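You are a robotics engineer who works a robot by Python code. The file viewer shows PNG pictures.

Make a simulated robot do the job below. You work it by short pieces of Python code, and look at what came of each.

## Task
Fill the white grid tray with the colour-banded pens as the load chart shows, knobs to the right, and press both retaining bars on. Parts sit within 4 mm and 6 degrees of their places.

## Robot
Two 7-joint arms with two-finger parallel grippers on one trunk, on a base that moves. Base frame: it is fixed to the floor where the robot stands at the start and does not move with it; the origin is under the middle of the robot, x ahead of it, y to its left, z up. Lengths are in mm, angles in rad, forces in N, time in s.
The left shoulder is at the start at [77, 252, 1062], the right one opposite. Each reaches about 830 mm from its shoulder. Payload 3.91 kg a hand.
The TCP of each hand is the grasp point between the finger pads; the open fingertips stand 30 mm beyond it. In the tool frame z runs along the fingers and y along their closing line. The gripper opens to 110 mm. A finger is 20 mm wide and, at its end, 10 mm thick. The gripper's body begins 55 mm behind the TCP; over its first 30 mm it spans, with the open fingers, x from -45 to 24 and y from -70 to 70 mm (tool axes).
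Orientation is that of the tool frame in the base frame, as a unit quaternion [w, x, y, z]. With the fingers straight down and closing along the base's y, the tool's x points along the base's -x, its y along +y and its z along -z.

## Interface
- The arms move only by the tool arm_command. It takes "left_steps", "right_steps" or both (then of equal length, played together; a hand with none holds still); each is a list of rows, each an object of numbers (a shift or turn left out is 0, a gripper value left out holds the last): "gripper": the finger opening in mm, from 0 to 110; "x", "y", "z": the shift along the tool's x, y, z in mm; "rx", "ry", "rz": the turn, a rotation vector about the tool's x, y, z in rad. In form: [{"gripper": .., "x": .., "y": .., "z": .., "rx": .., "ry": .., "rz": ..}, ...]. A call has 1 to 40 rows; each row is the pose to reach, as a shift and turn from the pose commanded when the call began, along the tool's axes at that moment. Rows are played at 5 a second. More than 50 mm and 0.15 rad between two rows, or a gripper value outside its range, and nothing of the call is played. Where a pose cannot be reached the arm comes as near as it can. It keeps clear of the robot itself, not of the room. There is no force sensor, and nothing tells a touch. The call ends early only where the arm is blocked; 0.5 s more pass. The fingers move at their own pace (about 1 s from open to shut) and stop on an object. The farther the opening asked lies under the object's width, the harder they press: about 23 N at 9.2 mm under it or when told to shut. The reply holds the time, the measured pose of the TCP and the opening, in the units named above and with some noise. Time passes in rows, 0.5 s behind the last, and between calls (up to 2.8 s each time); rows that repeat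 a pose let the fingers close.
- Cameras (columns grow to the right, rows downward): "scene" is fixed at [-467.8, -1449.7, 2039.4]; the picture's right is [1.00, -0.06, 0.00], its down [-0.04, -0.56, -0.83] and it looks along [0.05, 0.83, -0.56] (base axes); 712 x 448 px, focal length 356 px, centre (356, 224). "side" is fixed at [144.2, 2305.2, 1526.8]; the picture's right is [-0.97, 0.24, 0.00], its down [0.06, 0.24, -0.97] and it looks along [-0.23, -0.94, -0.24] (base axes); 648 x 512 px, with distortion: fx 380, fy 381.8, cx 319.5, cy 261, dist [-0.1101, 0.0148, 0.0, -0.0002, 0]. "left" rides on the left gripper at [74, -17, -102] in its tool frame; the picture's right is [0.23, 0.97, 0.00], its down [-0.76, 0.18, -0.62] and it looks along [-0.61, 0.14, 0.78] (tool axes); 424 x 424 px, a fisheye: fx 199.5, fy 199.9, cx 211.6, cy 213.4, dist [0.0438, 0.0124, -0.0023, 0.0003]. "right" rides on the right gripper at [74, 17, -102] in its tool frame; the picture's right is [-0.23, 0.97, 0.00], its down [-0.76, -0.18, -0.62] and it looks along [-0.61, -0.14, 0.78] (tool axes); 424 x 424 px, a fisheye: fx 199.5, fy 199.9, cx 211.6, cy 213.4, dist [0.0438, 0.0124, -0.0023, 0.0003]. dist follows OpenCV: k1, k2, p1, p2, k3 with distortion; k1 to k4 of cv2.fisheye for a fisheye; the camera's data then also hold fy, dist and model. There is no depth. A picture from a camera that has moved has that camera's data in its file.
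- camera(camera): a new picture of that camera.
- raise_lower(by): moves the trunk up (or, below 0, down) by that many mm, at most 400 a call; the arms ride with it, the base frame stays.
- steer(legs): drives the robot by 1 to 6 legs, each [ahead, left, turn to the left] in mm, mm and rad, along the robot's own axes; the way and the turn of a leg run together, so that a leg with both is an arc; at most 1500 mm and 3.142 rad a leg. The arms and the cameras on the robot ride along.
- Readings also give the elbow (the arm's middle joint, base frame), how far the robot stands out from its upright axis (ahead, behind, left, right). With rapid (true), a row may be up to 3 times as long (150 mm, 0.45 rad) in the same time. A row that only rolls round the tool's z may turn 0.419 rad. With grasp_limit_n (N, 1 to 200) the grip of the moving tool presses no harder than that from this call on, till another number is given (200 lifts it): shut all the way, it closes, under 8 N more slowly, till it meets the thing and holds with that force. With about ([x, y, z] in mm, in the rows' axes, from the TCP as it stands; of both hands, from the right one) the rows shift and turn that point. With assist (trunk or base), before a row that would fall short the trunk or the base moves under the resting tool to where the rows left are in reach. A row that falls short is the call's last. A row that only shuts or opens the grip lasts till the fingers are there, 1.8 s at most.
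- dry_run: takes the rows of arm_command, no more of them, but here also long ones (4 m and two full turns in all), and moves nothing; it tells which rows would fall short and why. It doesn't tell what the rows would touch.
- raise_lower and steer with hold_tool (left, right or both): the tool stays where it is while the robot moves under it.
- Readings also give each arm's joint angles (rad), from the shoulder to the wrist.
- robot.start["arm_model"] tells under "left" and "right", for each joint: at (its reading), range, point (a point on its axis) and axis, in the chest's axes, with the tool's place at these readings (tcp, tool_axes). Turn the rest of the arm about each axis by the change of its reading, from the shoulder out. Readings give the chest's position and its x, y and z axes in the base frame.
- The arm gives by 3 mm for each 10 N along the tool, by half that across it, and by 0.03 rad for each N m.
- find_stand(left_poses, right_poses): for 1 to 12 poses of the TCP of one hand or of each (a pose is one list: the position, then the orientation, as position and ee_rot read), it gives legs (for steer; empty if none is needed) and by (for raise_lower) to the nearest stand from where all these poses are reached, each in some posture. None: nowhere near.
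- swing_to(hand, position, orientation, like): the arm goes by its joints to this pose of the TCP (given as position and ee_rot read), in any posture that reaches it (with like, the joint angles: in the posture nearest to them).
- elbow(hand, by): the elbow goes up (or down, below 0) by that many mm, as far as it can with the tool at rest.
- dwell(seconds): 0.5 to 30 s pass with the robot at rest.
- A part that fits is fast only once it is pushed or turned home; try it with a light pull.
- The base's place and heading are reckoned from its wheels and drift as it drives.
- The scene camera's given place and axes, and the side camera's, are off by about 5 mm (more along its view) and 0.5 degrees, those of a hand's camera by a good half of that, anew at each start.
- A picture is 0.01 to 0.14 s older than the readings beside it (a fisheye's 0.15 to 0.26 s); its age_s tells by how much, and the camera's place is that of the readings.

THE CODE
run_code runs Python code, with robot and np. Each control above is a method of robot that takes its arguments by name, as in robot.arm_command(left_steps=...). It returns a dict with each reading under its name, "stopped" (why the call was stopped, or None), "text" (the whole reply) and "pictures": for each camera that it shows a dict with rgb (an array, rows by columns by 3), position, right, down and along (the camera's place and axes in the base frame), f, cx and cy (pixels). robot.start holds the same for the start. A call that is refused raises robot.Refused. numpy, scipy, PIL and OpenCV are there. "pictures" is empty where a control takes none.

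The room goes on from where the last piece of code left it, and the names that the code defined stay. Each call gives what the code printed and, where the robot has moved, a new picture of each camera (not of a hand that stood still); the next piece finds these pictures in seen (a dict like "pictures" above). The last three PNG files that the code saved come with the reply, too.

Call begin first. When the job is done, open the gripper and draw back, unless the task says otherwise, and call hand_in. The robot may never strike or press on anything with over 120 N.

Request:
begin()

```text
The code runs in /workdir/runs/start0.
t: 0.0
left_position: [489.0, 231.1, 1132.6]
left_ee_rot: [0.0, 0.0, 1.0, 0.0]
left_gripper_width: 109.9
left_joint angles: [2.571, 0.712, -1.389, 1.606, -1.19, 2.011, -2.131]
left_elbow: [319.0, 445.3, 1183.0]
right_position: [345.8, -119.1, 1070.1]
right_ee_rot: [0.0, 0.0, 1.0, 0.0]
right_gripper_width: 109.9
right_joint angles: [2.265, 0.503, -1.012, 2.143, -1.101, 2.011, -1.361]
right_elbow: [375.7, -388.9, 1116.6]
trunk travel left (down, up): [-325.0, 189.0]
robot x, y, heading: [2.2, -0.1, 0.002]
stands out: [540.0, 311.0, 520.0, 464.0]
chest position: [60.8, 0.7, 1072.5]
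chest axes: [[0.8457, 0.0, -0.5337], [0.0, 1.0, 0.0], [0.5337, 0.0, 0.8457]]
at 0 s; pictures: scene, right, left, side
```

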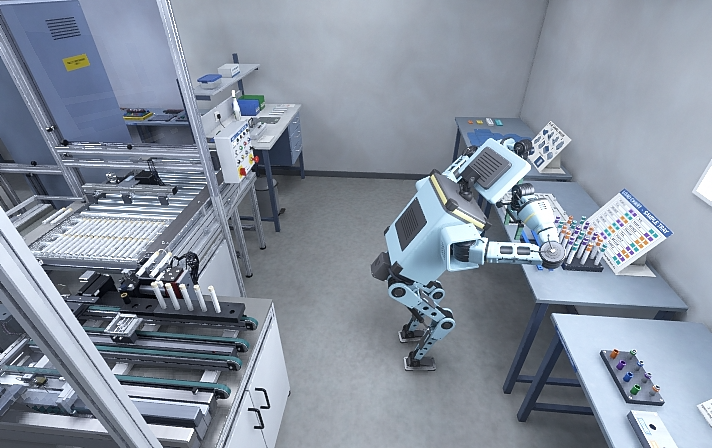

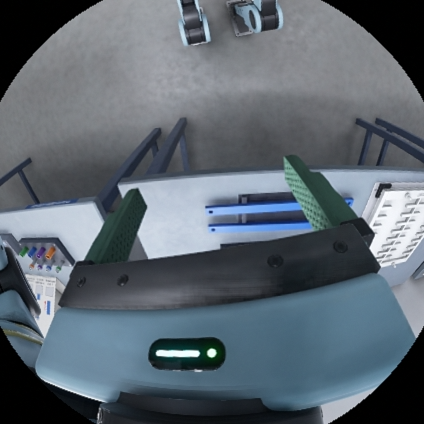

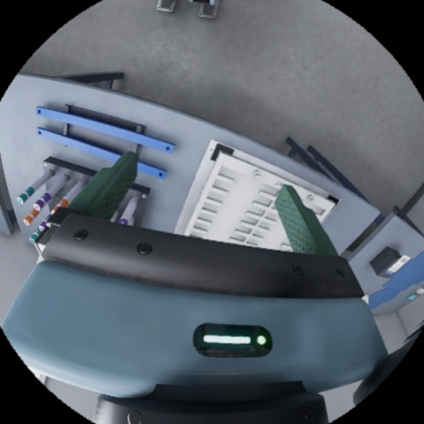

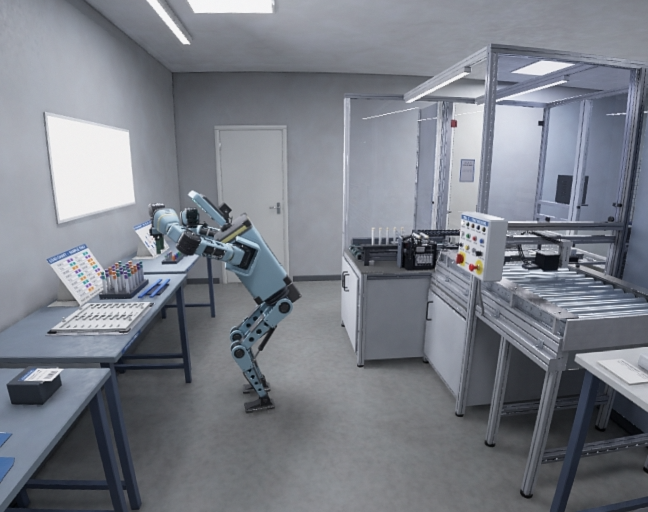

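```python
import numpy as np, cv2, json
from PIL import Image
s=robot.start
print(s.keys())
for k,v in s.items():
    if k not in('pictures','text'): print(k,v)
for c,p in s['pictures'].items():
    print(c,{k:(v if k!='rgb' else v.shape) for k,v in p.items()})
def crop(p,box,z,name):
    im=Image.fromarray(p['rgb']).crop(box); im=im.resize((im.width*z,im.height*z),Image.LANCZOS); im.save(name)
crop(s['pictures']['scene'],(480,150,712,320),5,'a.png')
crop(s['pictures']['side'],(20,190,230,370),5,'b.png')
```

```text
dict_keys(['stopped', 'text', 't', 'left_position', 'left_ee_rot', 'left_gripper_width', 'left_joint angles', 'left_elbow', 'right_position', 'right_ee_rot', 'right_gripper_width', 'right_joint angles', 'right_elbow', 'trunk travel left (down, up)', 'robot x, y, heading', 'stands out', 'chest position', 'chest axes', 'pictures', 'arm_model'])
stopped None
t 0.0
left_position [489.0, 231.1, 1132.6]
left_ee_rot [0.0, 0.0, 1.0, 0.0]
left_gripper_width 109.9
left_joint angles [2.571, 0.712, -1.389, 1.606, -1.19, 2.011, -2.131]
left_elbow [319.0, 445.3, 1183.0]
right_position [345.8, -119.1, 1070.1]
right_ee_rot [0.0, 0.0, 1.0, 0.0]
right_gripper_width 109.9
right_joint angles [2.265, 0.503, -1.012, 2.143, -1.101, 2.011, -1.361]
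right_elbow [375.7, -388.9, 1116.6]
trunk travel left (down, up) [-325.0, 189.0]
robot x, y, heading [2.2, -0.1, 0.002]
stands out [540.0, 311.0, 520.0, 464.0]
chest position [60.8, 0.7, 1072.5]
chest axes [[0.8457, 0.0, -0.5337], [0.0, 1.0, 0.0], [0.5337, 0.0, 0.8457]]
arm_model {'left': {'at': [2.57157, 0.71279, -1.38893, 1.605, -1.19101, 2.00992, -2.1314], 'range': [[-1.15192, 2.96706], [-0.40143, 2.56563], [-2.56563, 2.56563], [0.03491, 2.51327], [-2.86234, 2.86234], [-2.00713, 2.00713], [-3.00197, 3.00197]], 'point': [[20.0, 182.0, 0.0], [20.0, 252.0, 0.0], [60.8, 317.3, 63.6], [161.7, 447.3, 231.1], [191.9, 390.9, 311.5], [229.6, 230.8, 440.4], [259.0, 230.8, 393.9]], 'axis': [[0.0, -1.0, 0.0], [-0.8419, 0.0, 0.5396], [-0.4083, -0.6539, -0.6369], [0.8919, -0.1369, -0.4311], [-0.1806, 0.766, -0.6169], [0.7158, 0.5326, 0.4517], [-0.5338, 0.0002, 0.8456]], 'slides': [False, False, False, False, False, False, False], 'tcp': [331.1, 230.8, 279.7], 'tool_axes': [[-0.8456, -0.001, -0.5338], [-0.0007, 1.0, -0.0007], [0.5338, -0.0002, -0.8456]]}, 'right': {'at': [2.26474, 0.50231, -1.01247, 2.14257, -1.10218, 2.00992, -1.36153], 'range': [[-1.15192, 2.96706], [-0.40143, 2.56563], [-2.56563, 2.56563], [0.03491, 2.51327], [-2.86234, 2.86234], [-2.00713, 2.00713], [-3.00197, 3.00197]], 'point': [[20.0, -182.0, 0.0], [20.0, -252.0, 0.0], [87.3, -300.1, 56.0], [243.5, -389.9, 206.6], [222.2, -302.9, 257.0], [141.6, -117.9, 311.1], [171.0, -118.0, 264.6]], 'axis': [[0.0, -1.0, 0.0], [0.6396, 0.0, -0.7687], [0.6738, -0.4814, 0.5606], [-0.7385, -0.4644, 0.4888], [-0.3856, 0.8856, 0.2588], [-0.8271, -0.2074, -0.5224], [0.5341, -0.0004, -0.8454]], 'slides': [False, False, False, False, False, False, False], 'tcp': [243.1, -118.0, 150.5], 'tool_axes': [[-0.8454, 0.0003, -0.5341], [0.0005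, 1.0, -0.0002], [0.5341, -0.0004, -0.8454]]}}
scene {'position': array([ -467.8, -1449.7,  2039.4]), 'right': array([ 0.9979, -0.0648,  0.    ]), 'down': array([-0.0361, -0.5561, -0.8304]), 'along': array([ 0.0538,  0.8286, -0.5572]), 'f': 355.8, 'cx': 356.0, 'cy': 224.0, 'age_s': 0.085, 'rgb': (448, 712, 3)}
right {'position': array([ 273. , -100.8, 1173.2]), 'right': array([ 2.269e-01,  9.739e-01, -1.000e-04]), 'down': array([ 0.7605, -0.1772,  0.6247]), 'along': array([ 0.6084, -0.1419, -0.7809]), 'f': 199.5, 'cx': 211.6, 'cy': 213.4, 'fy': 199.9, 'dist': array([ 0.0438,  0.0124, -0.0023,  0.0003]), 'model': 'fisheye', 'age_s': 0.193, 'rgb': (424, 424, 3)}
left {'position': array([ 416. ,  213.9, 1235.6]), 'right': array([-2.273e-01,  9.738e-01,  7.000e-04]), 'down': array([0.7618, 0.1773, 0.6232]), 'along': array([ 0.6068,  0.1422, -0.7821]), 'f': 199.5, 'cx': 211.6, 'cy': 213.4, 'fy': 199.9, 'dist': array([ 0.0438,  0.0124, -0.0023,  0.0003]), 'model': 'fisheye', 'age_s': 0.235, 'rgb': (424, 424, 3)}
side {'position': array([ 144.2, 2305.2, 1526.8]), 'right': array([-0.9713,  0.238 ,  0.    ]), 'down': array([ 0.058 ,  0.2368, -0.9698]), 'along': array([-0.2308, -0.942 , -0.2438]), 'f': 380.0, 'cx': 319.5, 'cy': 261.0, 'fy': 381.8, 'dist': array([-0.1101,  0.0148,  0.    , -0.0002,  0.    ]), 'model': 'radial', 'age_s': 0.073, 'rgb': (512, 648, 3)}
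at 0 s; pictures: a.png, b.png
```

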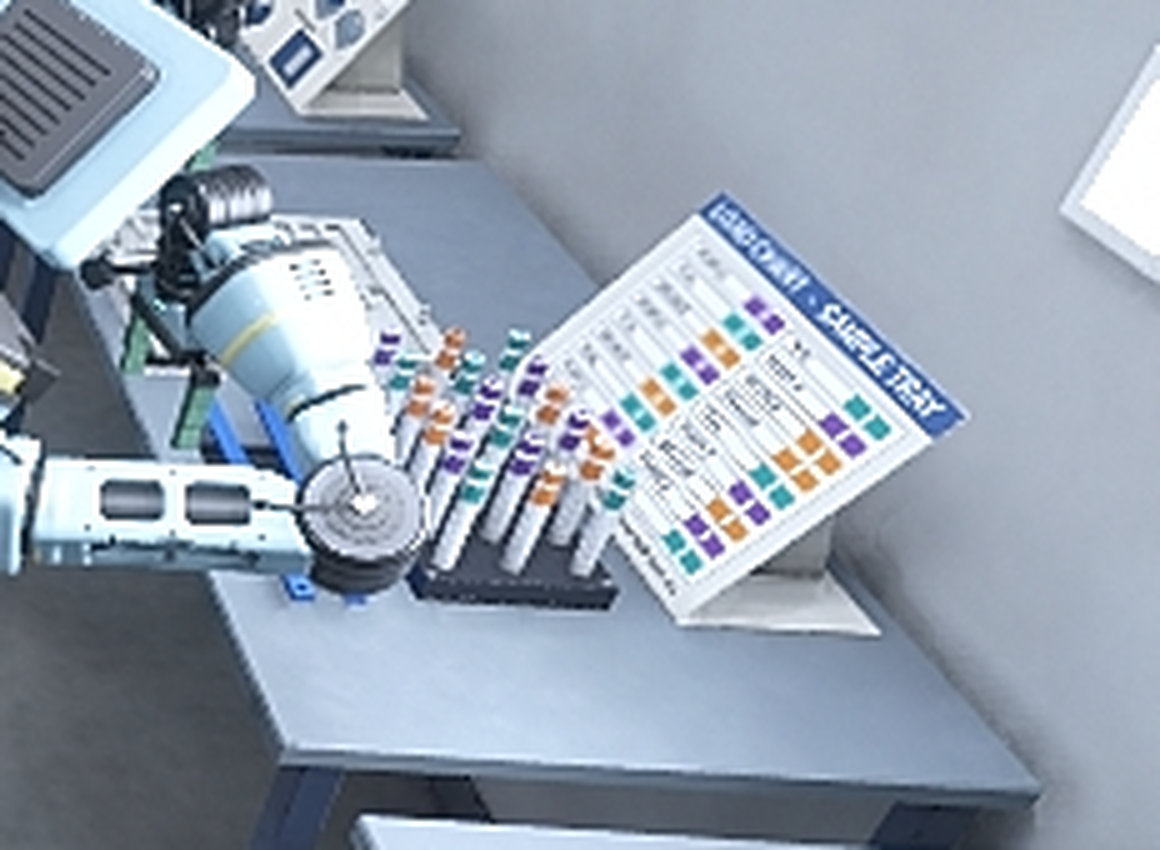

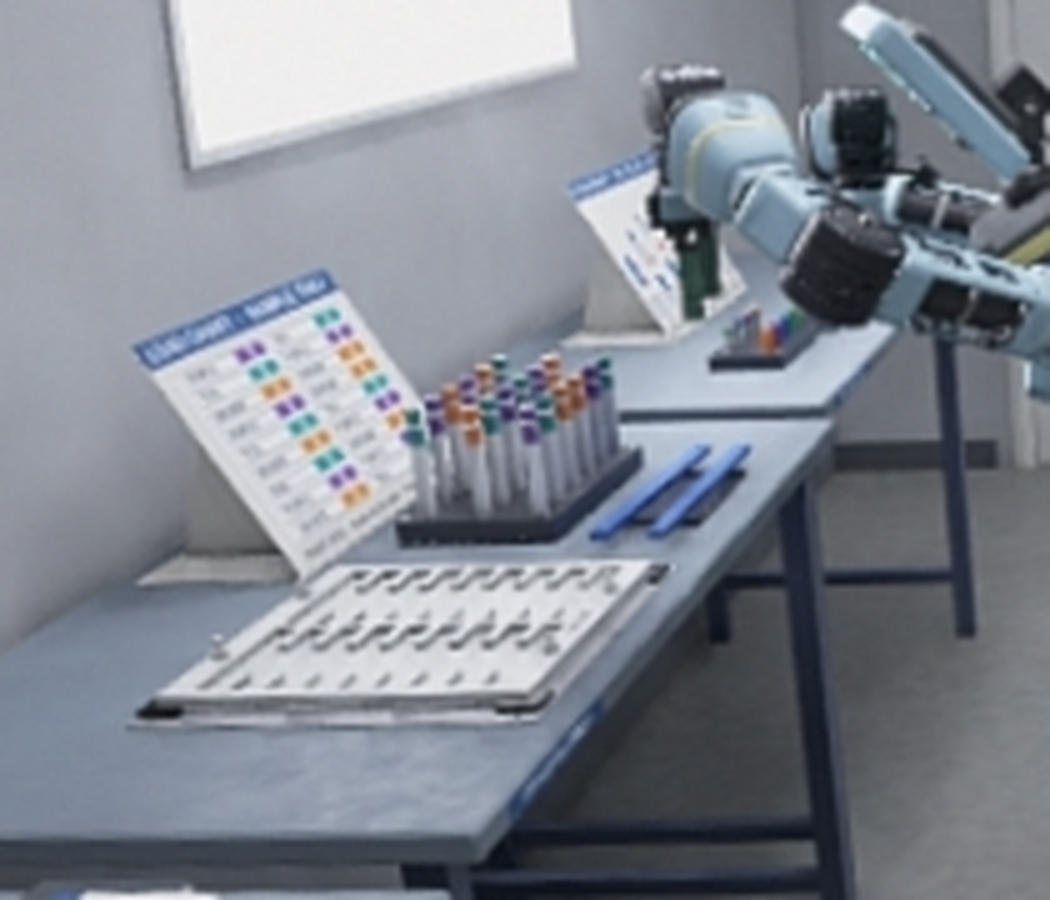

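```python
from scipy.spatial.transform import Rotation as Rot, Slerp
from scipy.optimize import least_squares
def q2R(q): return Rot.from_quat([q[1],q[2],q[3],q[0]]).as_matrix()
def R2q(R):
    q=Rot.from_matrix(R).as_quat(); return [float(q[3]),float(q[0]),float(q[1]),float(q[2])]
def ray(p,uv):
    uv=np.array(uv,float).reshape(-1,1,2)
    K=np.array([[p['f'],0,p['cx']],[0,p.get('fy',p['f']),p['cy']],[0,0,1]])
    if p.get('model')=='fisheye':
        x=(uv[:,0,0]-K[0,2])/K[0,0]; y=(uv[:,0,1]-K[1,2])/K[1,1]
        td=np.hypot(x,y); th=td.copy(); k=p['dist']
        for i in range(20):
            f=th*(1+k[0]*th**2+k[1]*th**4+k[2]*th**6+k[3]*th**8)-td
            df=1+3*k[0]*th**2+5*k[1]*th**4+7*k[2]*th**6+9*k[3]*th**8
            th=th-f/df
        sc=np.sin(th)/np.maximum(td,1e-9)
        d=np.stack([x*sc,y*sc,np.cos(th)],1)
    else:
        n=cv2.undistortPoints(uv,K,np.array(p.get('dist',np.zeros(5)),float))[:,0]
        d=np.c_[n,np.ones(len(n))]; d/=np.linalg.norm(d,axis=1)[:,None]
    M=np.array([p['right'],p['down'],p['along']])
    return d@M
def proj(p,P):
    P=np.array(P,float).reshape(-1,3)
    M=np.array([p['right'],p['down'],p['along']])
    c=(P-p['position'])@M.T
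    if p.get('model')=='fisheye':
        r=np.hypot(c[:,0],c[:,1]); th=np.arctan2(r,c[:,2]); k=p['dist']
        td=th*(1+k[0]*th**2+k[1]*th**4+k[2]*th**6+k[3]*th**8)
        x=c[:,0]/np.maximum(r,1e-9)*td; y=c[:,1]/np.maximum(r,1e-9)*td
    else:
        x=c[:,0]/c[:,2]; y=c[:,1]/c[:,2]
        if 'dist' in p:
            k=p['dist']; r2=x*x+y*y; f=1+k[0]*r2+k[1]*r2**2+k[4]*r2**3
            x,y=x*f+2*k[2]*x*y+k[3]*(r2+2*x*x), y*f+k[2]*(r2+2*y*y)+2*k[3]*x*y
    return np.stack([x*p['f']+p['cx'],y*p.get('fy',p['f'])+p['cy']],1)
def onz(p,uv,z):
    d=ray(p,uv); t=(z-p['position'][2])/d[:,2]; return p['position']+d*t[:,None]
def tri(obs):
    A=np.zeros((3,3));b=np.zeros(3)
    for p,uv in obs:
        d=ray(p,uv)[0]; M=np.eye(3)-np.outer(d,d); A+=M; b+=M@p['position']
    X=np.linalg.solve(A,b)
    return X,[np.round(proj(p,X)[0]-uv,1) for p,uv in obs]
np.set_printoptions(precision=2,suppress=True,linewidth=150)
P0=s['pictures']
# near-right bench corner
print(tri([(P0['scene'],(480+283/5,150+748/5)),(P0['side'],(20+835/5,190+420/5))]))
# chart top corners
print(tri([(P0['scene'],(480+722/5,150+192/5)),(P0['side'],(20+133/5,190+347/5))]))
print(tri([(P0['scene'],(480+968/5,150+417/5)),(P0['side'],(20+327/5,190+270/5))]))
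# bar ends
print(tri([(P0['scene'],(480+298/5,150+595/5)),(P0['side'],(20+742/5,190+447/5))]))
print(tri([(P0['right'],(208,208)),(P0['left'],(37,109))]))
print(tri([(P0['right'],(378,184)),(P0['left'],(216,142))]))
crop(P0['left'],(0,50,424,300),3,'a.png')
crop(P0['right'],(0,100,424,320),3,'b.png')
```

```text
(array([ 445.46, -322.77,  815.26]), [array([-1.5,  0.7]), array([-0.9, -0.6])])
(array([1113.03,  188.65, 1092.54]), [array([-2.7,  2.8]), array([-2.3, -3. ])])
(array([1049.91, -227.22, 1087.19]), [array([-3.4,  2.9]), array([-1.8, -2.3])])
(array([ 544.29, -140.68,  838.22]), [array([-1.6,  0.8]), array([-1.1, -0.8])])
(array([ 516.15, -165.56,  842.86]), [array([-0.2,  0.6]), array([ 0.4, -0.4])])
(array([545.33, 253.54, 826.49]), [array([ 0.1, -0.2]), array([-0.2,  0.2])])
at 0 s; pictures: a.png, b.png
```

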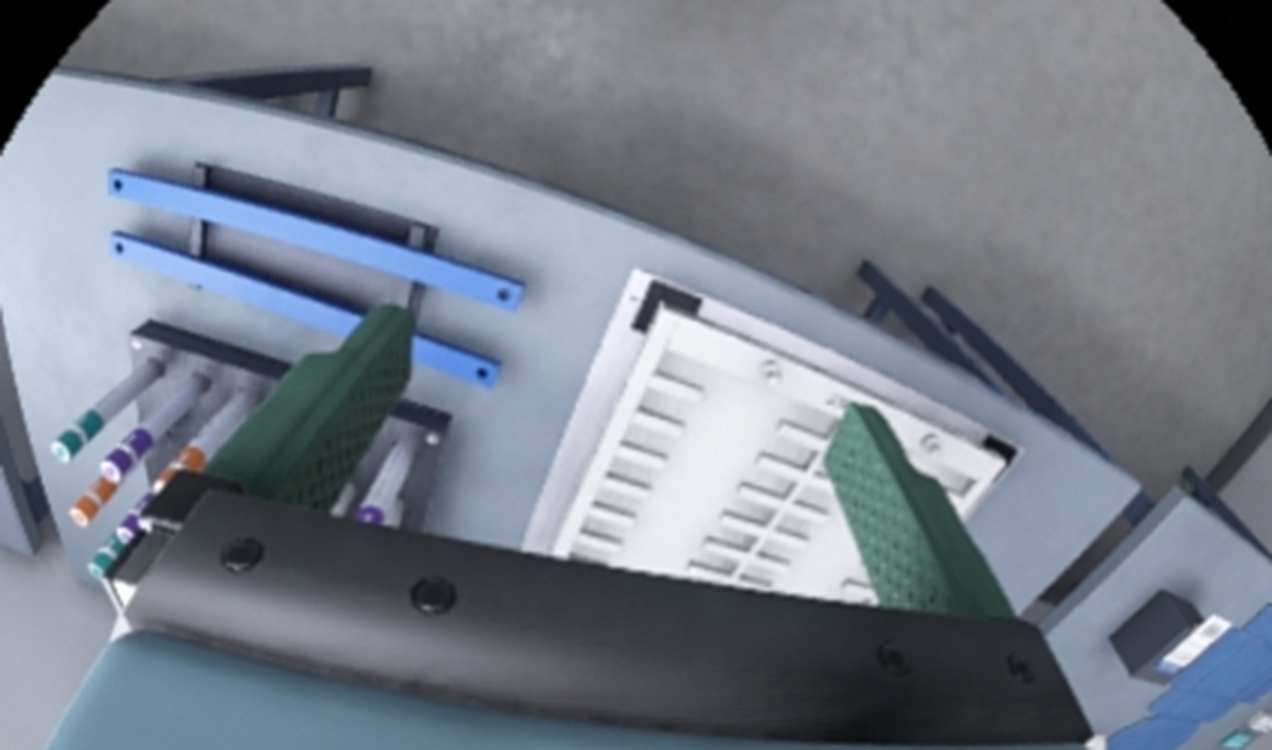

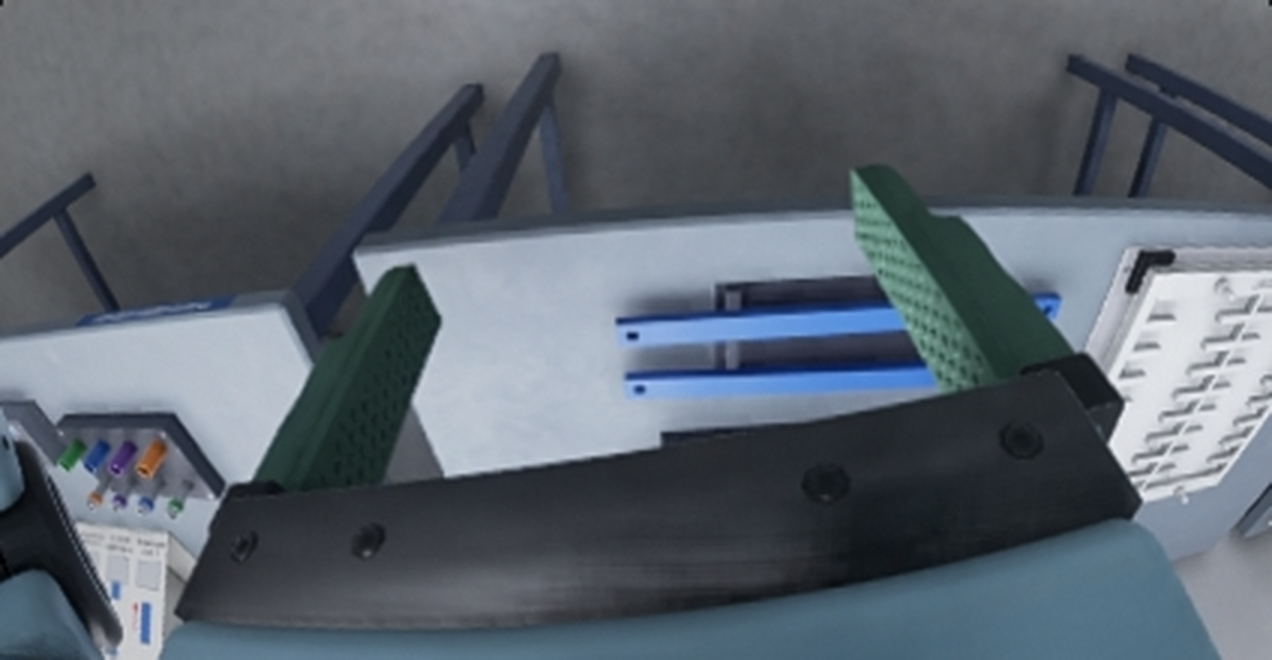

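```python
CMD={'left':[np.array(s['left_position']),q2R(s['left_ee_rot'])],'right':[np.array(s['right_position']),q2R(s['right_ee_rot'])]}
GR={'left':110,'right':110}
LAST=s
RD=q2R([0,0,1,0])
def Rx(a): return Rot.from_euler('x',a,degrees=True).as_matrix()
def Ry(a): return Rot.from_euler('y',a,degrees=True).as_matrix()
def Rz(a): return Rot.from_euler('z',a,degrees=True).as_matrix()
def meas(h,r=None):
    r=r or LAST
    return np.array(r[h+'_position']),q2R(r[h+'_ee_rot'])
def resync(h=None,r=None):
    for k in ([h] if h else ['left','right']):
        CMD[k]=list(meas(k,r))
def path(h,wps,step=40,astep=0.13):
    # wps: list of (pos,R[,grip]) -> list of absolute poses
    p,R=CMD[h]; out=[]; g=None
    for w in wps:
        p1=np.array(w[0],float) if w[0] is not None else p; R1=w[1] if w[1] is not None else R
        g1=w[2] if len(w)>2 else None
        rv=Rot.from_matrix(R.T@R1).as_rotvec()
        n=max(1,int(np.ceil(max(np.linalg.norm(p1-p)/step,np.linalg.norm(rv)/astep)-1e-6)))
        for i in range(1,n+1):
            out.append((p+(p1-p)*i/n,R@Rot.from_rotvec(rv*i/n).as_matrix(),g1))
        p,R=p1,R1
    return out
def torows(h,poses):
    p0,R0=CMD[h]; rows=[]
    for p,R,g in poses:
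        d=R0.T@(p-p0); rv=Rot.from_matrix(R0.T@R).as_rotvec()
        row=dict(x=float(d[0]),y=float(d[1]),z=float(d[2]),rx=float(rv[0]),ry=float(rv[1]),rz=float(rv[2]))
        if g is not None: row['gripper']=float(g)
        rows.append(row)
    return rows
def rep(h,r=None):
    r=r or LAST
    p,R=meas(h,r)
    print(h,'pos',p,'err',p-CMD[h][0],'rerr',np.degrees(Rot.from_matrix(R@CMD[h][1].T).as_rotvec()),'w',r[h+'_gripper_width'],'q',np.array(r[h+'_joint angles']),'elb',r[h+'_elbow'],'stop',r['stopped'])
class Stop(Exception): pass
def go(h,wps,step=40,astep=0.13,quiet=False,**kw):
    global LAST
    poses=path(h,wps,step,astep)
    while poses:
        ch,poses=poses[:40],poses[40:]
        r=robot.arm_command(**{h+'_steps':torows(h,ch)},**kw); LAST=r
        CMD[h]=[ch[-1][0],ch[-1][1]]
        if r['stopped']:
            rep(h); print(r['text']); resync(h); raise Stop(r['stopped'])
    if not quiet: rep(h)
    return r
def dry(h,wps,step=100,astep=0.3):
    poses=path(h,wps,step,astep)
    r=robot.dry_run(**{h+'_steps':torows(h,poses[:40])}); print(r['text']); return r
def snap(c):
    r=robot.camera(camera=c); return r['pictures'][c]
def show(p,name,box=None,z=2,rot=0):
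    im=Image.fromarray(p['rgb'])
    if box: im=im.crop(box)
    im=im.resize((int(im.width*z),int(im.height*z)),Image.LANCZOS)
    if rot: im=im.rotate(rot,expand=True)
    im.save(name)
dry('right',[([420,-119,1200],RD),([640,-30,1230],Ry(-50)@RD)])
dry('left',[([489,300,1200],RD),([680,400,1150],Ry(-25)@RD)])
```

```text
every row is in reach
every row is in reach
at 0 s; pictures: scene, side
```

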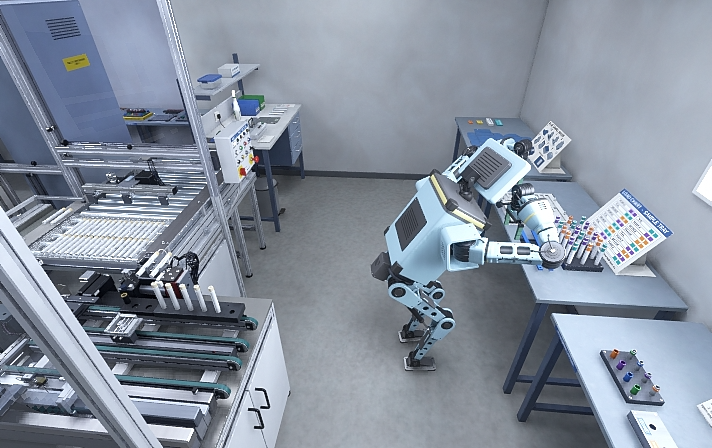

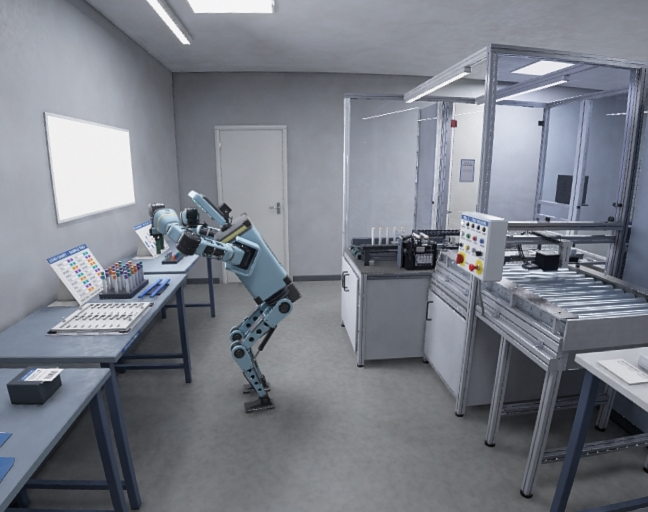

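```python
go('left',[([489,300,1180],RD),([680,400,1100],Ry(-25)@RD)])
go('right',[([420,-119,1200],RD),([720,-30,1180],Ry(-62)@RD)])
pl=snap('left'); pr=snap('right')
show(pl,'a.png',(0,0,424,300),3,180); show(pr,'b.png',(0,0,424,300),3,180)
```

```text
left pos [ 682.4  396.5 1098.6] err [ 2.4 -3.5 -1.4] rerr [ 0.14  0.4  -0.09] w 109.9 q [ 2.57  0.75 -1.7   1.05 -1.51  1.47 -2.85] elb [315.5, 457.6, 1170.6] stop None
right pos [ 720.8  -30.6 1180.3] err [ 0.8 -0.6  0.3] rerr [-0.2  -0.01 -0.12] w 109.9 q [ 2.57  0.16 -1.62  1.18 -2.13  1.22 -2.  ] elb [379.4, -273.4, 1200.2] stop None
at 6 s; pictures: scene, right, left, side, a.png, b.png
```

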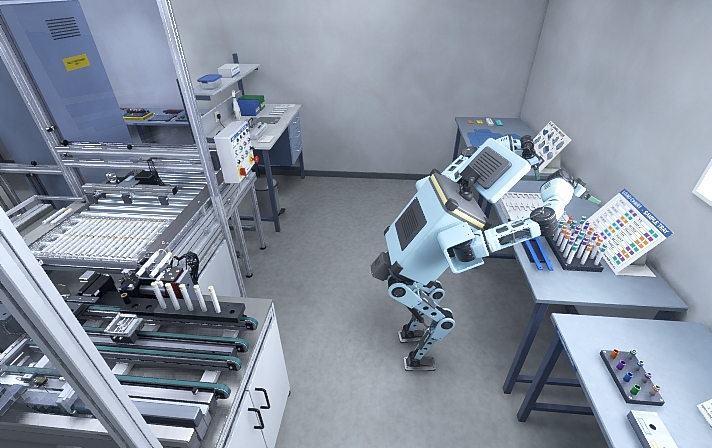

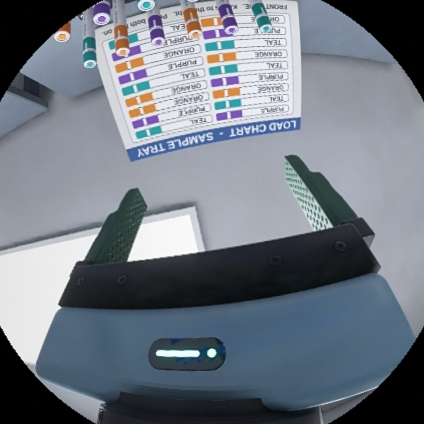

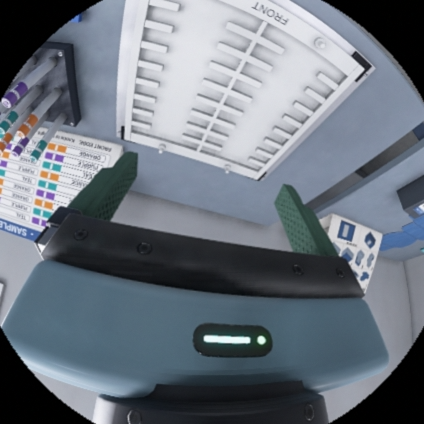

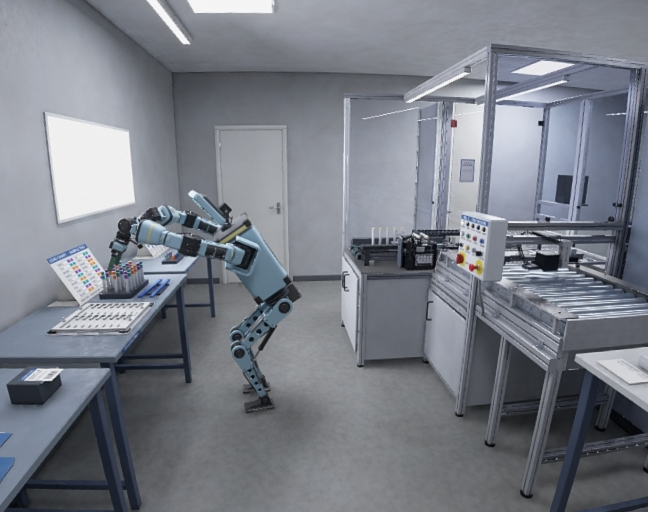

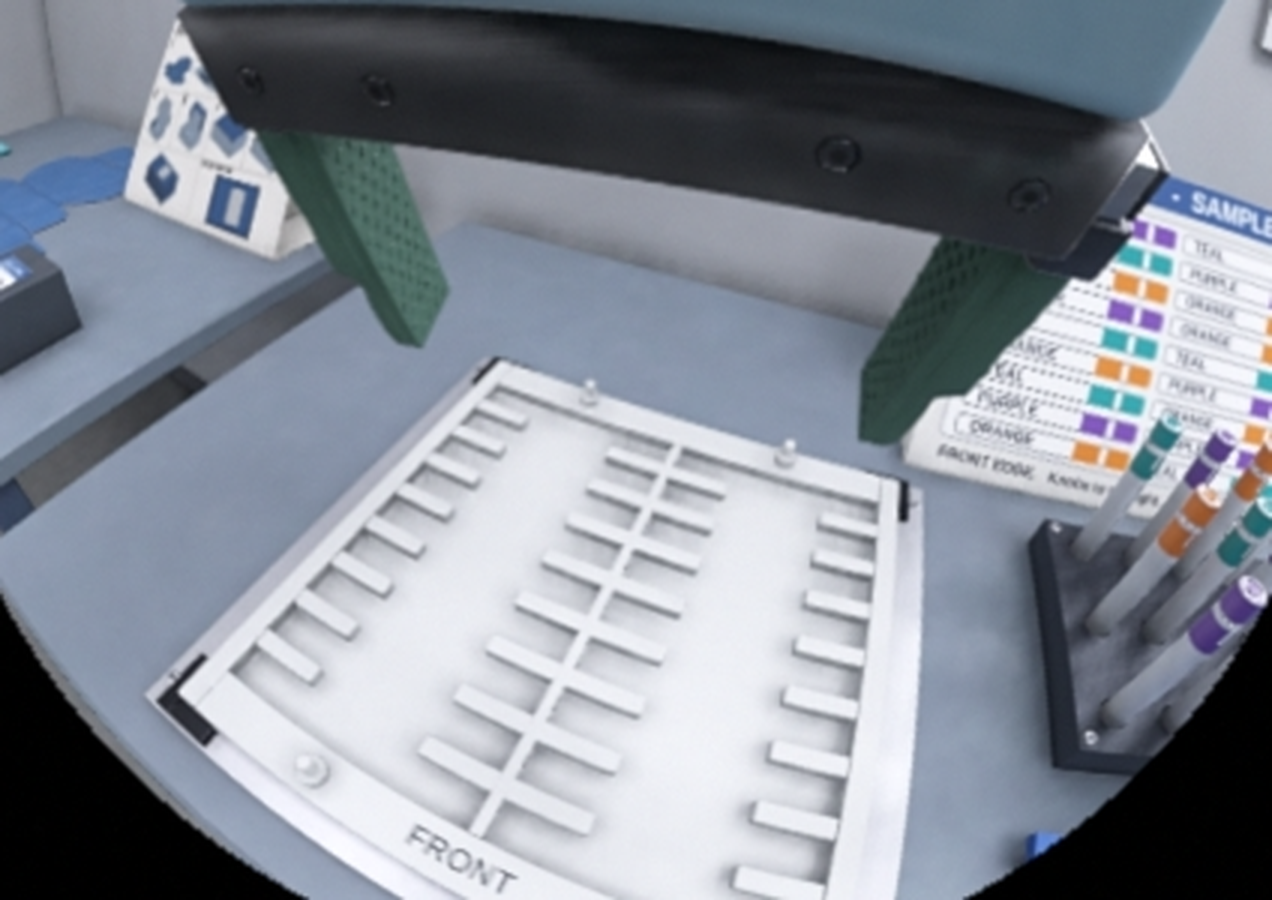

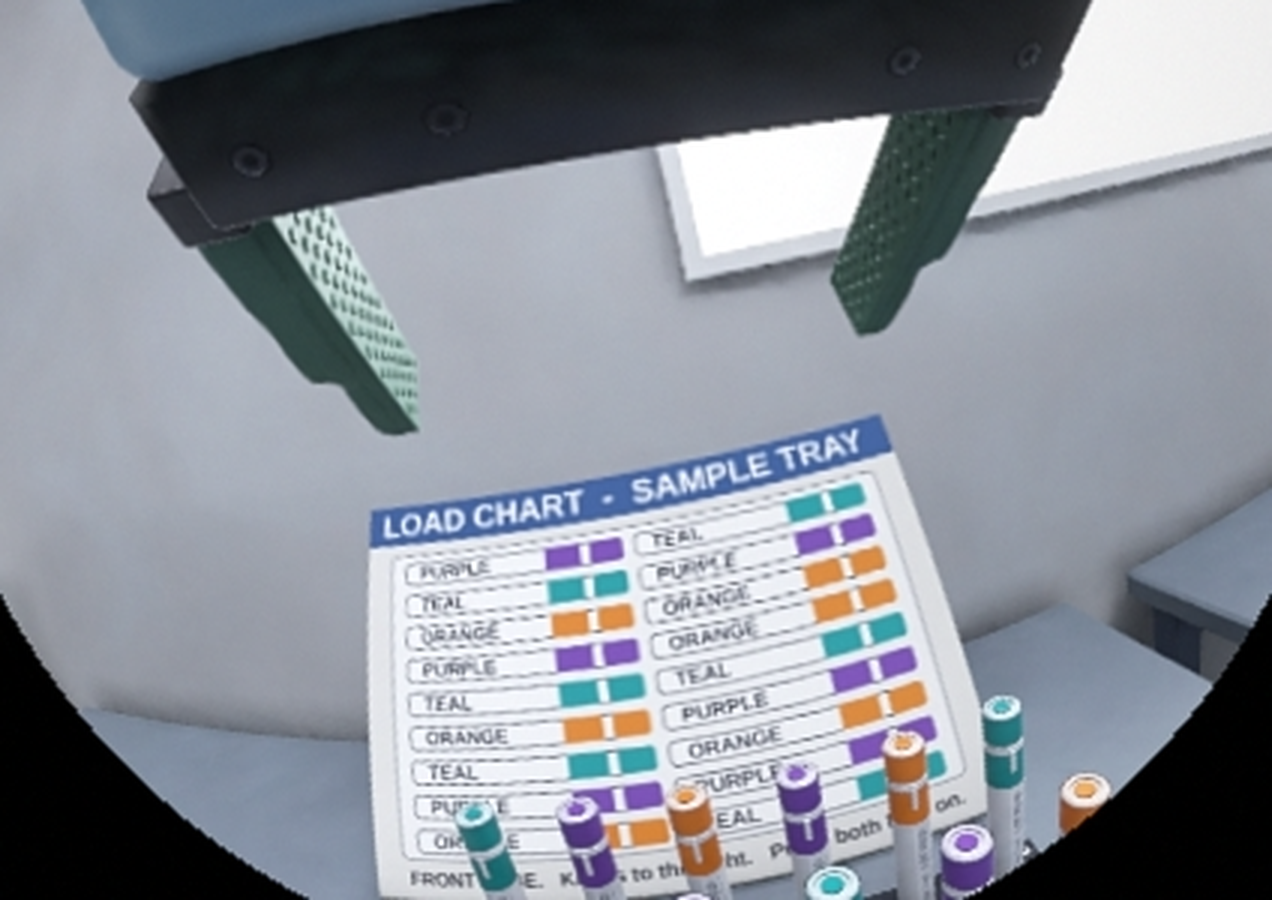

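```python
VIEWS={}
def view(h,name):
    robot.dwell(seconds=0.5)
    r=robot.camera(camera=h); p=r['pictures'][h]; p=dict(p); p['tcp']=meas(h,r) if h+'_position' in r else meas(h); p['hand']=h
    VIEWS[name]=p; return p
def ortho(p,z,x0,x1,y0,y1,sc=3,grid=50,name=None):
    # up = +x, left = +y
    xs=x1-(np.arange(int((x1-x0)*sc))+.5)/sc; ys=y1-(np.arange(int((y1-y0)*sc))+.5)/sc
    X,Y=np.meshgrid(xs,ys,indexing='ij')
    uv=proj(p,np.c_[X.ravel(),Y.ravel(),np.full(X.size,z)]).reshape(X.shape+(2,)).astype(np.float32)
    im=cv2.remap(p['rgb'],uv[...,0],uv[...,1],cv2.INTER_CUBIC)
    if grid:
        im=im.copy()
        for x in range(int(np.ceil(x0/grid))*grid,int(x1)+1,grid):
            r=int((x1-x)*sc); cv2.line(im,(0,r),(12,r),(255,0,0),1); cv2.putText(im,str(x),(14,r+4),0,0.4,(255,0,0),1)
        for y in range(int(np.ceil(y0/grid))*grid,int(y1)+1,grid):
            c=int((y1-y)*sc); cv2.line(im,(c,0),(c,12),(255,0,0),1); cv2.putText(im,str(y),(c-12,24),0,0.4,(255,0,0),1)
    if name: Image.fromarray(im).save(name)
    return im
view('left','L1'); view('right','R1')
go('right',[([700,-30,1120],Ry(-15)@RD)])
view('right','R2')
go('left',[([700,400,1040],Ry(0)@RD)])
view('left','L2')
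show(VIEWS['R2'],'a.png',(0,0,424,300),3,180)
show(VIEWS['L2'],'b.png',(0,0,424,300),3,180)
ortho(VIEWS['L1'],835,500,920,210,620,2.5,name='c.png');
print(robot.camera(camera='left').keys())
```

```text
right pos [ 705.2  -28.6 1133.5] err [ 5.2  1.4 13.5] rerr [  0.11 -11.02   0.01] w 109.9 q [ 2.53 -0.14 -1.49  0.46 -1.68  1.56 -2.54] elb [374.3, -175.3, 1191.4] stop None
left pos [ 689.8  396.4 1069.5] err [-10.2  -3.6  29.5] rerr [  0.11 -12.17   0.34] w 109.9 q [ 2.45  0.57 -1.54  0.7  -1.58  1.69 -3.01] elb [357.6, 409.7, 1152.9] stop None
dict_keys(['stopped', 'text', 'taken', 'pictures'])
at 11 s; pictures: scene, right, left, side, a.png, b.png, c.png
```

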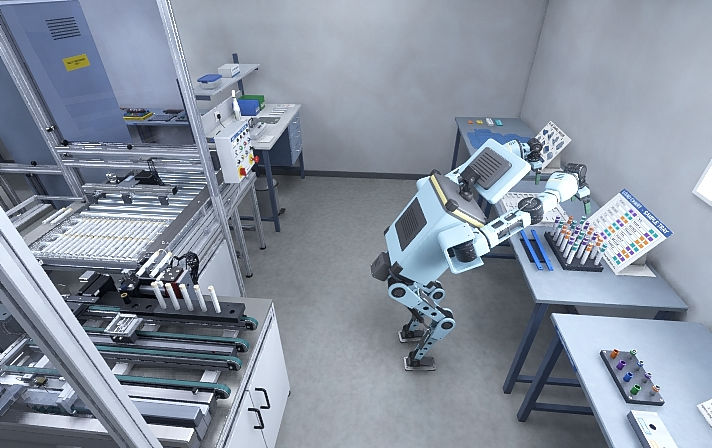

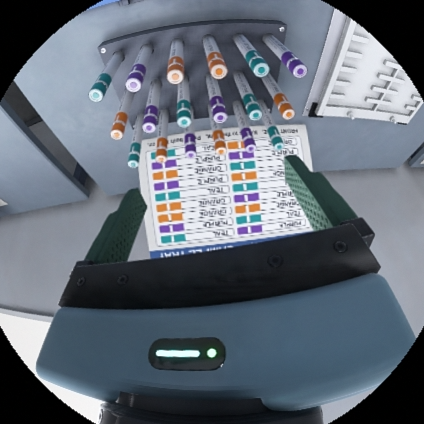

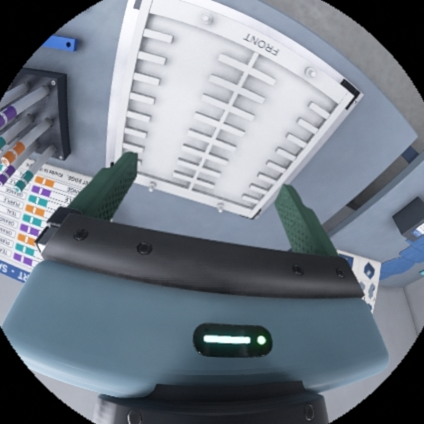

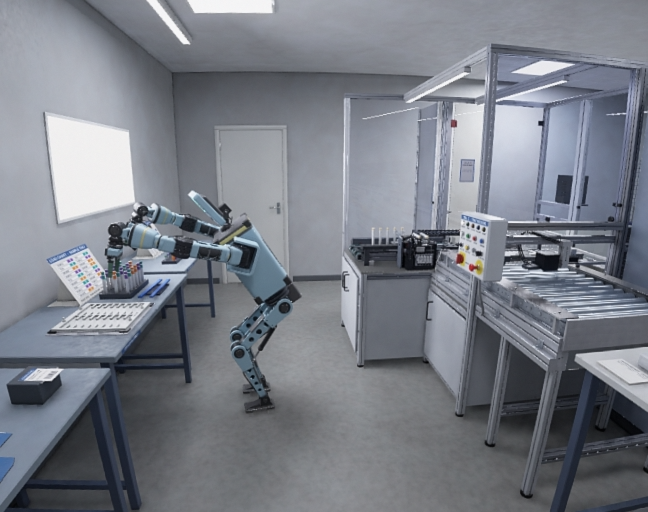

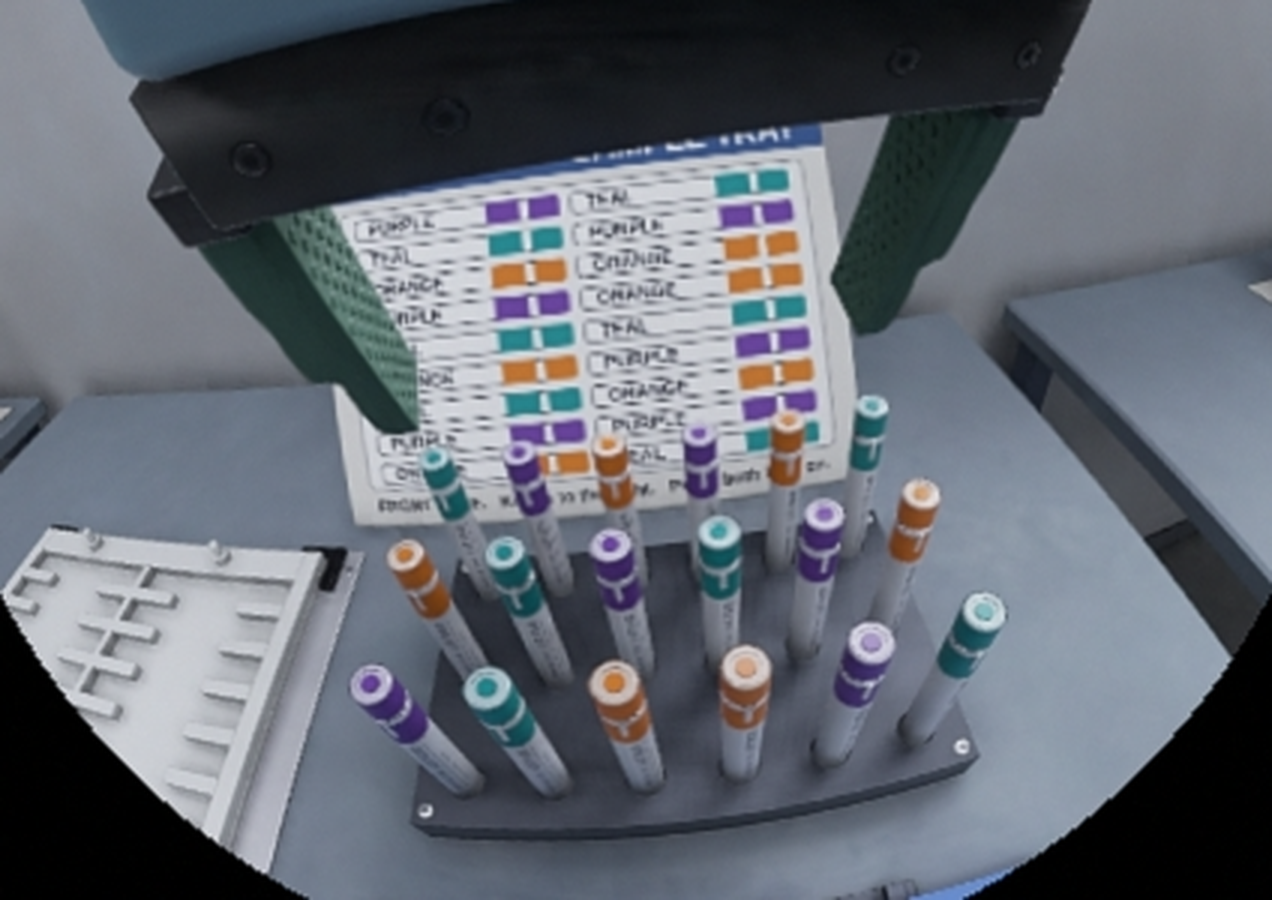

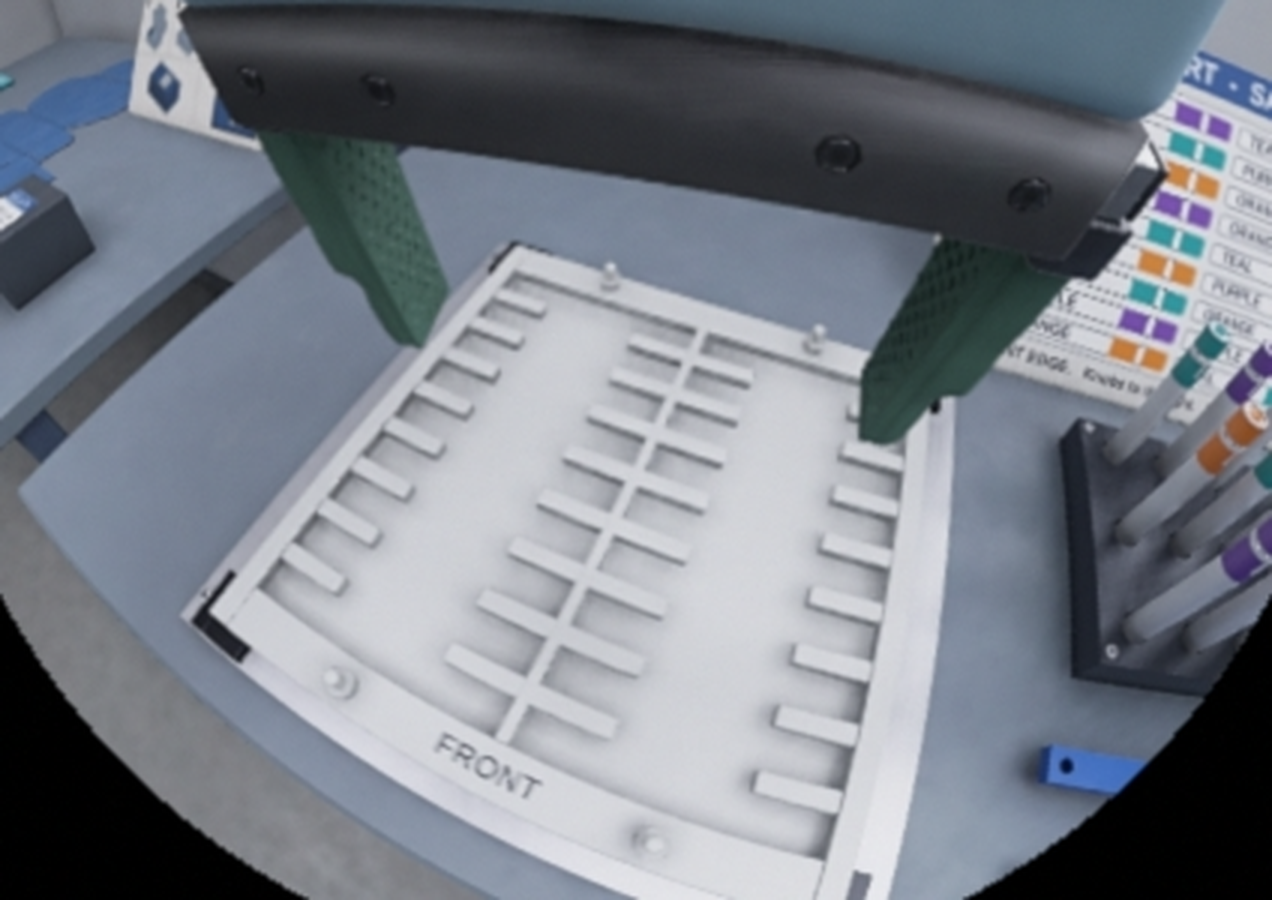

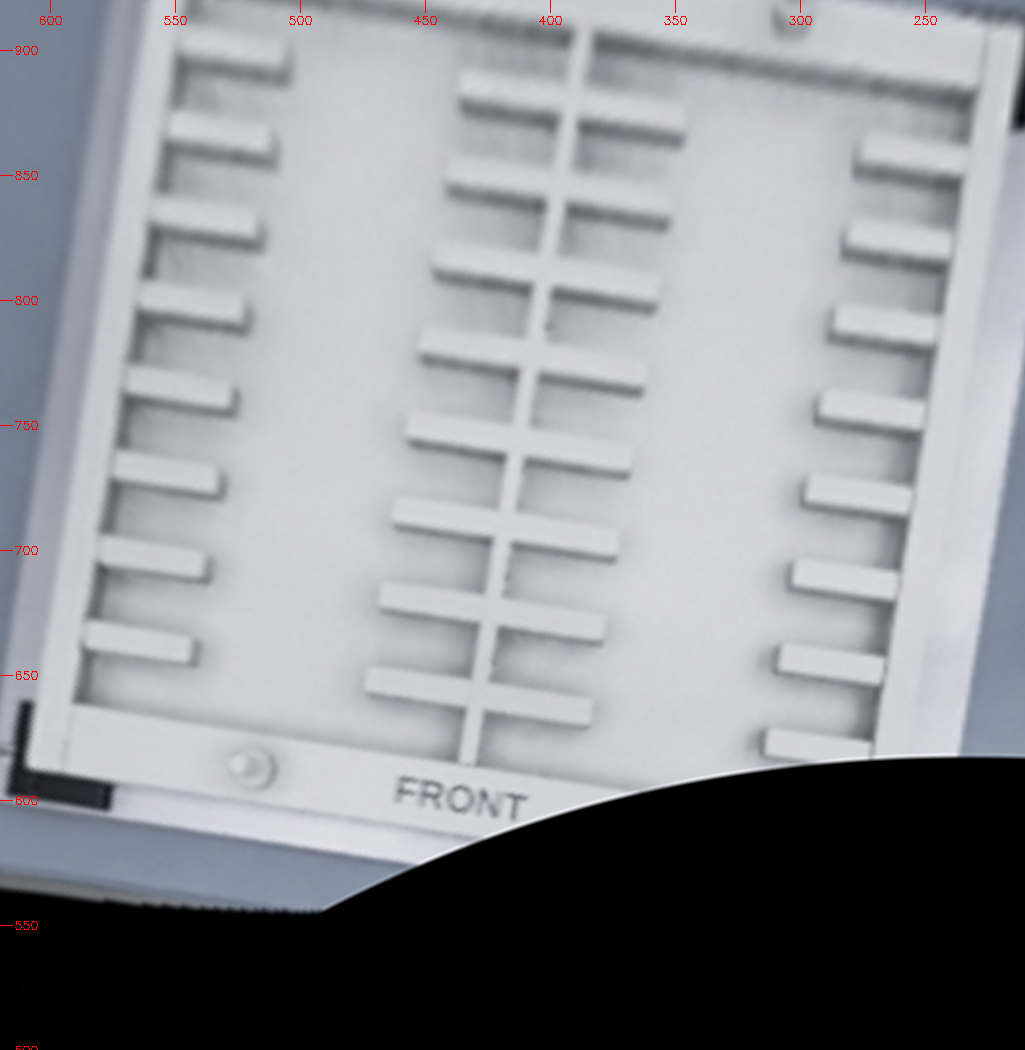

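```python
print(LAST['text'])
resync()
def U(x,y,W=424,H=300,z=3,x0=0,y0=0): # from 180-rotated crop to pixel
    return (x0+W-x/z-0.5,y0+H-y/z-0.5)
V=VIEWS
# pegs
pegs={'BL':[('L1',U(590,386)),('L2',U(610,270))],'BR':[('L1',U(790,446)),('L2',U(819,333))]}
print('BL',tri([(V['L1'],U(590,386)),(V['L2'],U(610,270)),(V['R2'],U(88,531))]))
print('BR',tri([(V['L1'],U(790,446)),(V['L2'],U(819,333)),(V['R2'],U(214,545))]))
print('tray BR corner',tri([(V['L1'],U(897,478)),(V['R2'],U(323,553))]))
print('tray BL corner',tri([(V['L1'],U(499,361)),(V['L2'],U(518,246)),(V['R2'],U(49,530))]))
print('rack FL screw',tri([(V['L1'],U(1091,737)),(V['L2'],U(1112,651)),(V['R2'],U(425,811))]))
print('pen FL top',tri([(V['L1'],U(1252,588)),(V['R2'],U(371,682))]))
print('pen BL top',tri([(V['L1'],U(1171,420)),(V['L2'],U(1220,329)),(V['R2'],U(437,457)),(V['R1'],U(474,813))]))
print('pen BR top',tri([(V['R2'],U(872,404)),(V['R1'],U(1002,707))]))
tops=[(371,682),(487,686),(615,679),(746,662),(871,639),(985,606),(406,553),(507,550),(611,542),(720,528),(824,513),(921,490),(437,457),(520,453),(609,443),(700,432),(787,420),(872,404)]
print(onz(V['R2'],[U(*t) for t in tops],975))
print('bench FL corner',tri([(V['L2'],U(20,490)),(P0['left'],(1143/3,50+482/3))]))
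```

```text
t: 10.2
left_position: [689.8, 396.4, 1069.5]
left_ee_rot: [0.106, -0.003, 0.994, 0.001]
left_gripper_width: 109.9
left_joint angles: [2.452, 0.569, -1.545, 0.696, -1.58, 1.691, -3.009]
left_elbow: [357.6, 409.7, 1152.9]
left hand out of reach, approached as far as the arm can: row 3 (row 3: joint 7 at its end (1 is at the shoulder); short by 15.0 mm and 0.105 rad)
right_position: [704.3, -27.4, 1135.6]
right_ee_rot: [0.226, 0.0, 0.974, 0.0]
right_gripper_width: 109.9
right_joint angles: [2.543, -0.152, -1.515, 0.435, -1.646, 1.555, -2.557]
right_elbow: [373.6, -171.3, 1191.4]
left joints allow a turn about the tool's z of: [0.0, -5.934]
trunk travel left (down, up): [-325.0, 189.0]
robot x, y, heading: [2.2, -0.1, 0.002]
stands out: [728.0, 312.0, 470.0, 315.0]
chest position: [60.2, -0.2, 1071.3]
chest axes: [[0.845, 0.0001, -0.5348], [0.0, 1.0, 0.0002], [0.5348, -0.0002, 0.845]]
BL (array([927.4 , 462.67, 860.34]), [array([-0. ,  0.2]), array([ 0. , -0.3]), array([0. , 0.1])])
BR (array([902.74, 305.11, 860.55]), [array([0.1, 0.1]), array([-0.1, -0.3]), array([0.1, 0.2])])
tray BR corner (array([903.95, 214.  , 840.81]), [array([ 0. , -0.9]), array([0.2, 0.8])])
tray BL corner (array([950.38, 548.47, 844.43]), [array([-0.4, -0.2]), array([ 0.5, -0.9]), array([0.2, 0.9])])
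rack FL screw (array([698.08, 117.24, 851.51]), [array([0., 0.]), array([-0.1, -0.9]), array([0.2, 0.9])])
pen FL top (array([713.23,  94.84, 974.36]), [array([-0. ,  0.1]), array([ 0. , -0.1])])
pen BL top (array([844.53,  72.55, 973.54]), [array([ 0. , -0.4]), array([ 0.1, -0.8]), array([-0.2,  0.2]), array([0.6, 1.4])])
pen BR top (array([ 815.52, -171.03,  965.55]), [array([-0.6, -0.7]), array([0.8, 0.6])])
[[ 713.     94.55  975.  ]
 [ 705.73   47.02  975.  ]
 [ 699.27   -0.95  975.  ]
 [ 692.67  -48.92  975.  ]
 [ 684.85  -96.4   975.  ]
 [ 678.22 -145.48  975.  ]
 [ 778.42   84.13  975.  ]
 [ 771.2    35.59  975.  ]
 [ 764.45  -11.11  975.  ]
 [ 757.83  -59.27  975.  ]
 [ 749.56 -106.1   975.  ]
 [ 743.79 -154.72  975.  ]
 [ 842.55   72.41  975.  ]
 [ 834.35   26.08  975.  ]
 [ 828.66  -21.29  975.  ]
 [ 821.7   -68.97  975.  ]
 [ 814.32 -115.42  975.  ]
 [ 808.25 -164.36  975.  ]]
bench FL corner (array([608.19, 862.18, 799.16]), [array([0.9, 0.6]), array([-0.6, -0.3])])
at 11 s; pictures: none, as the robot has not moved
```

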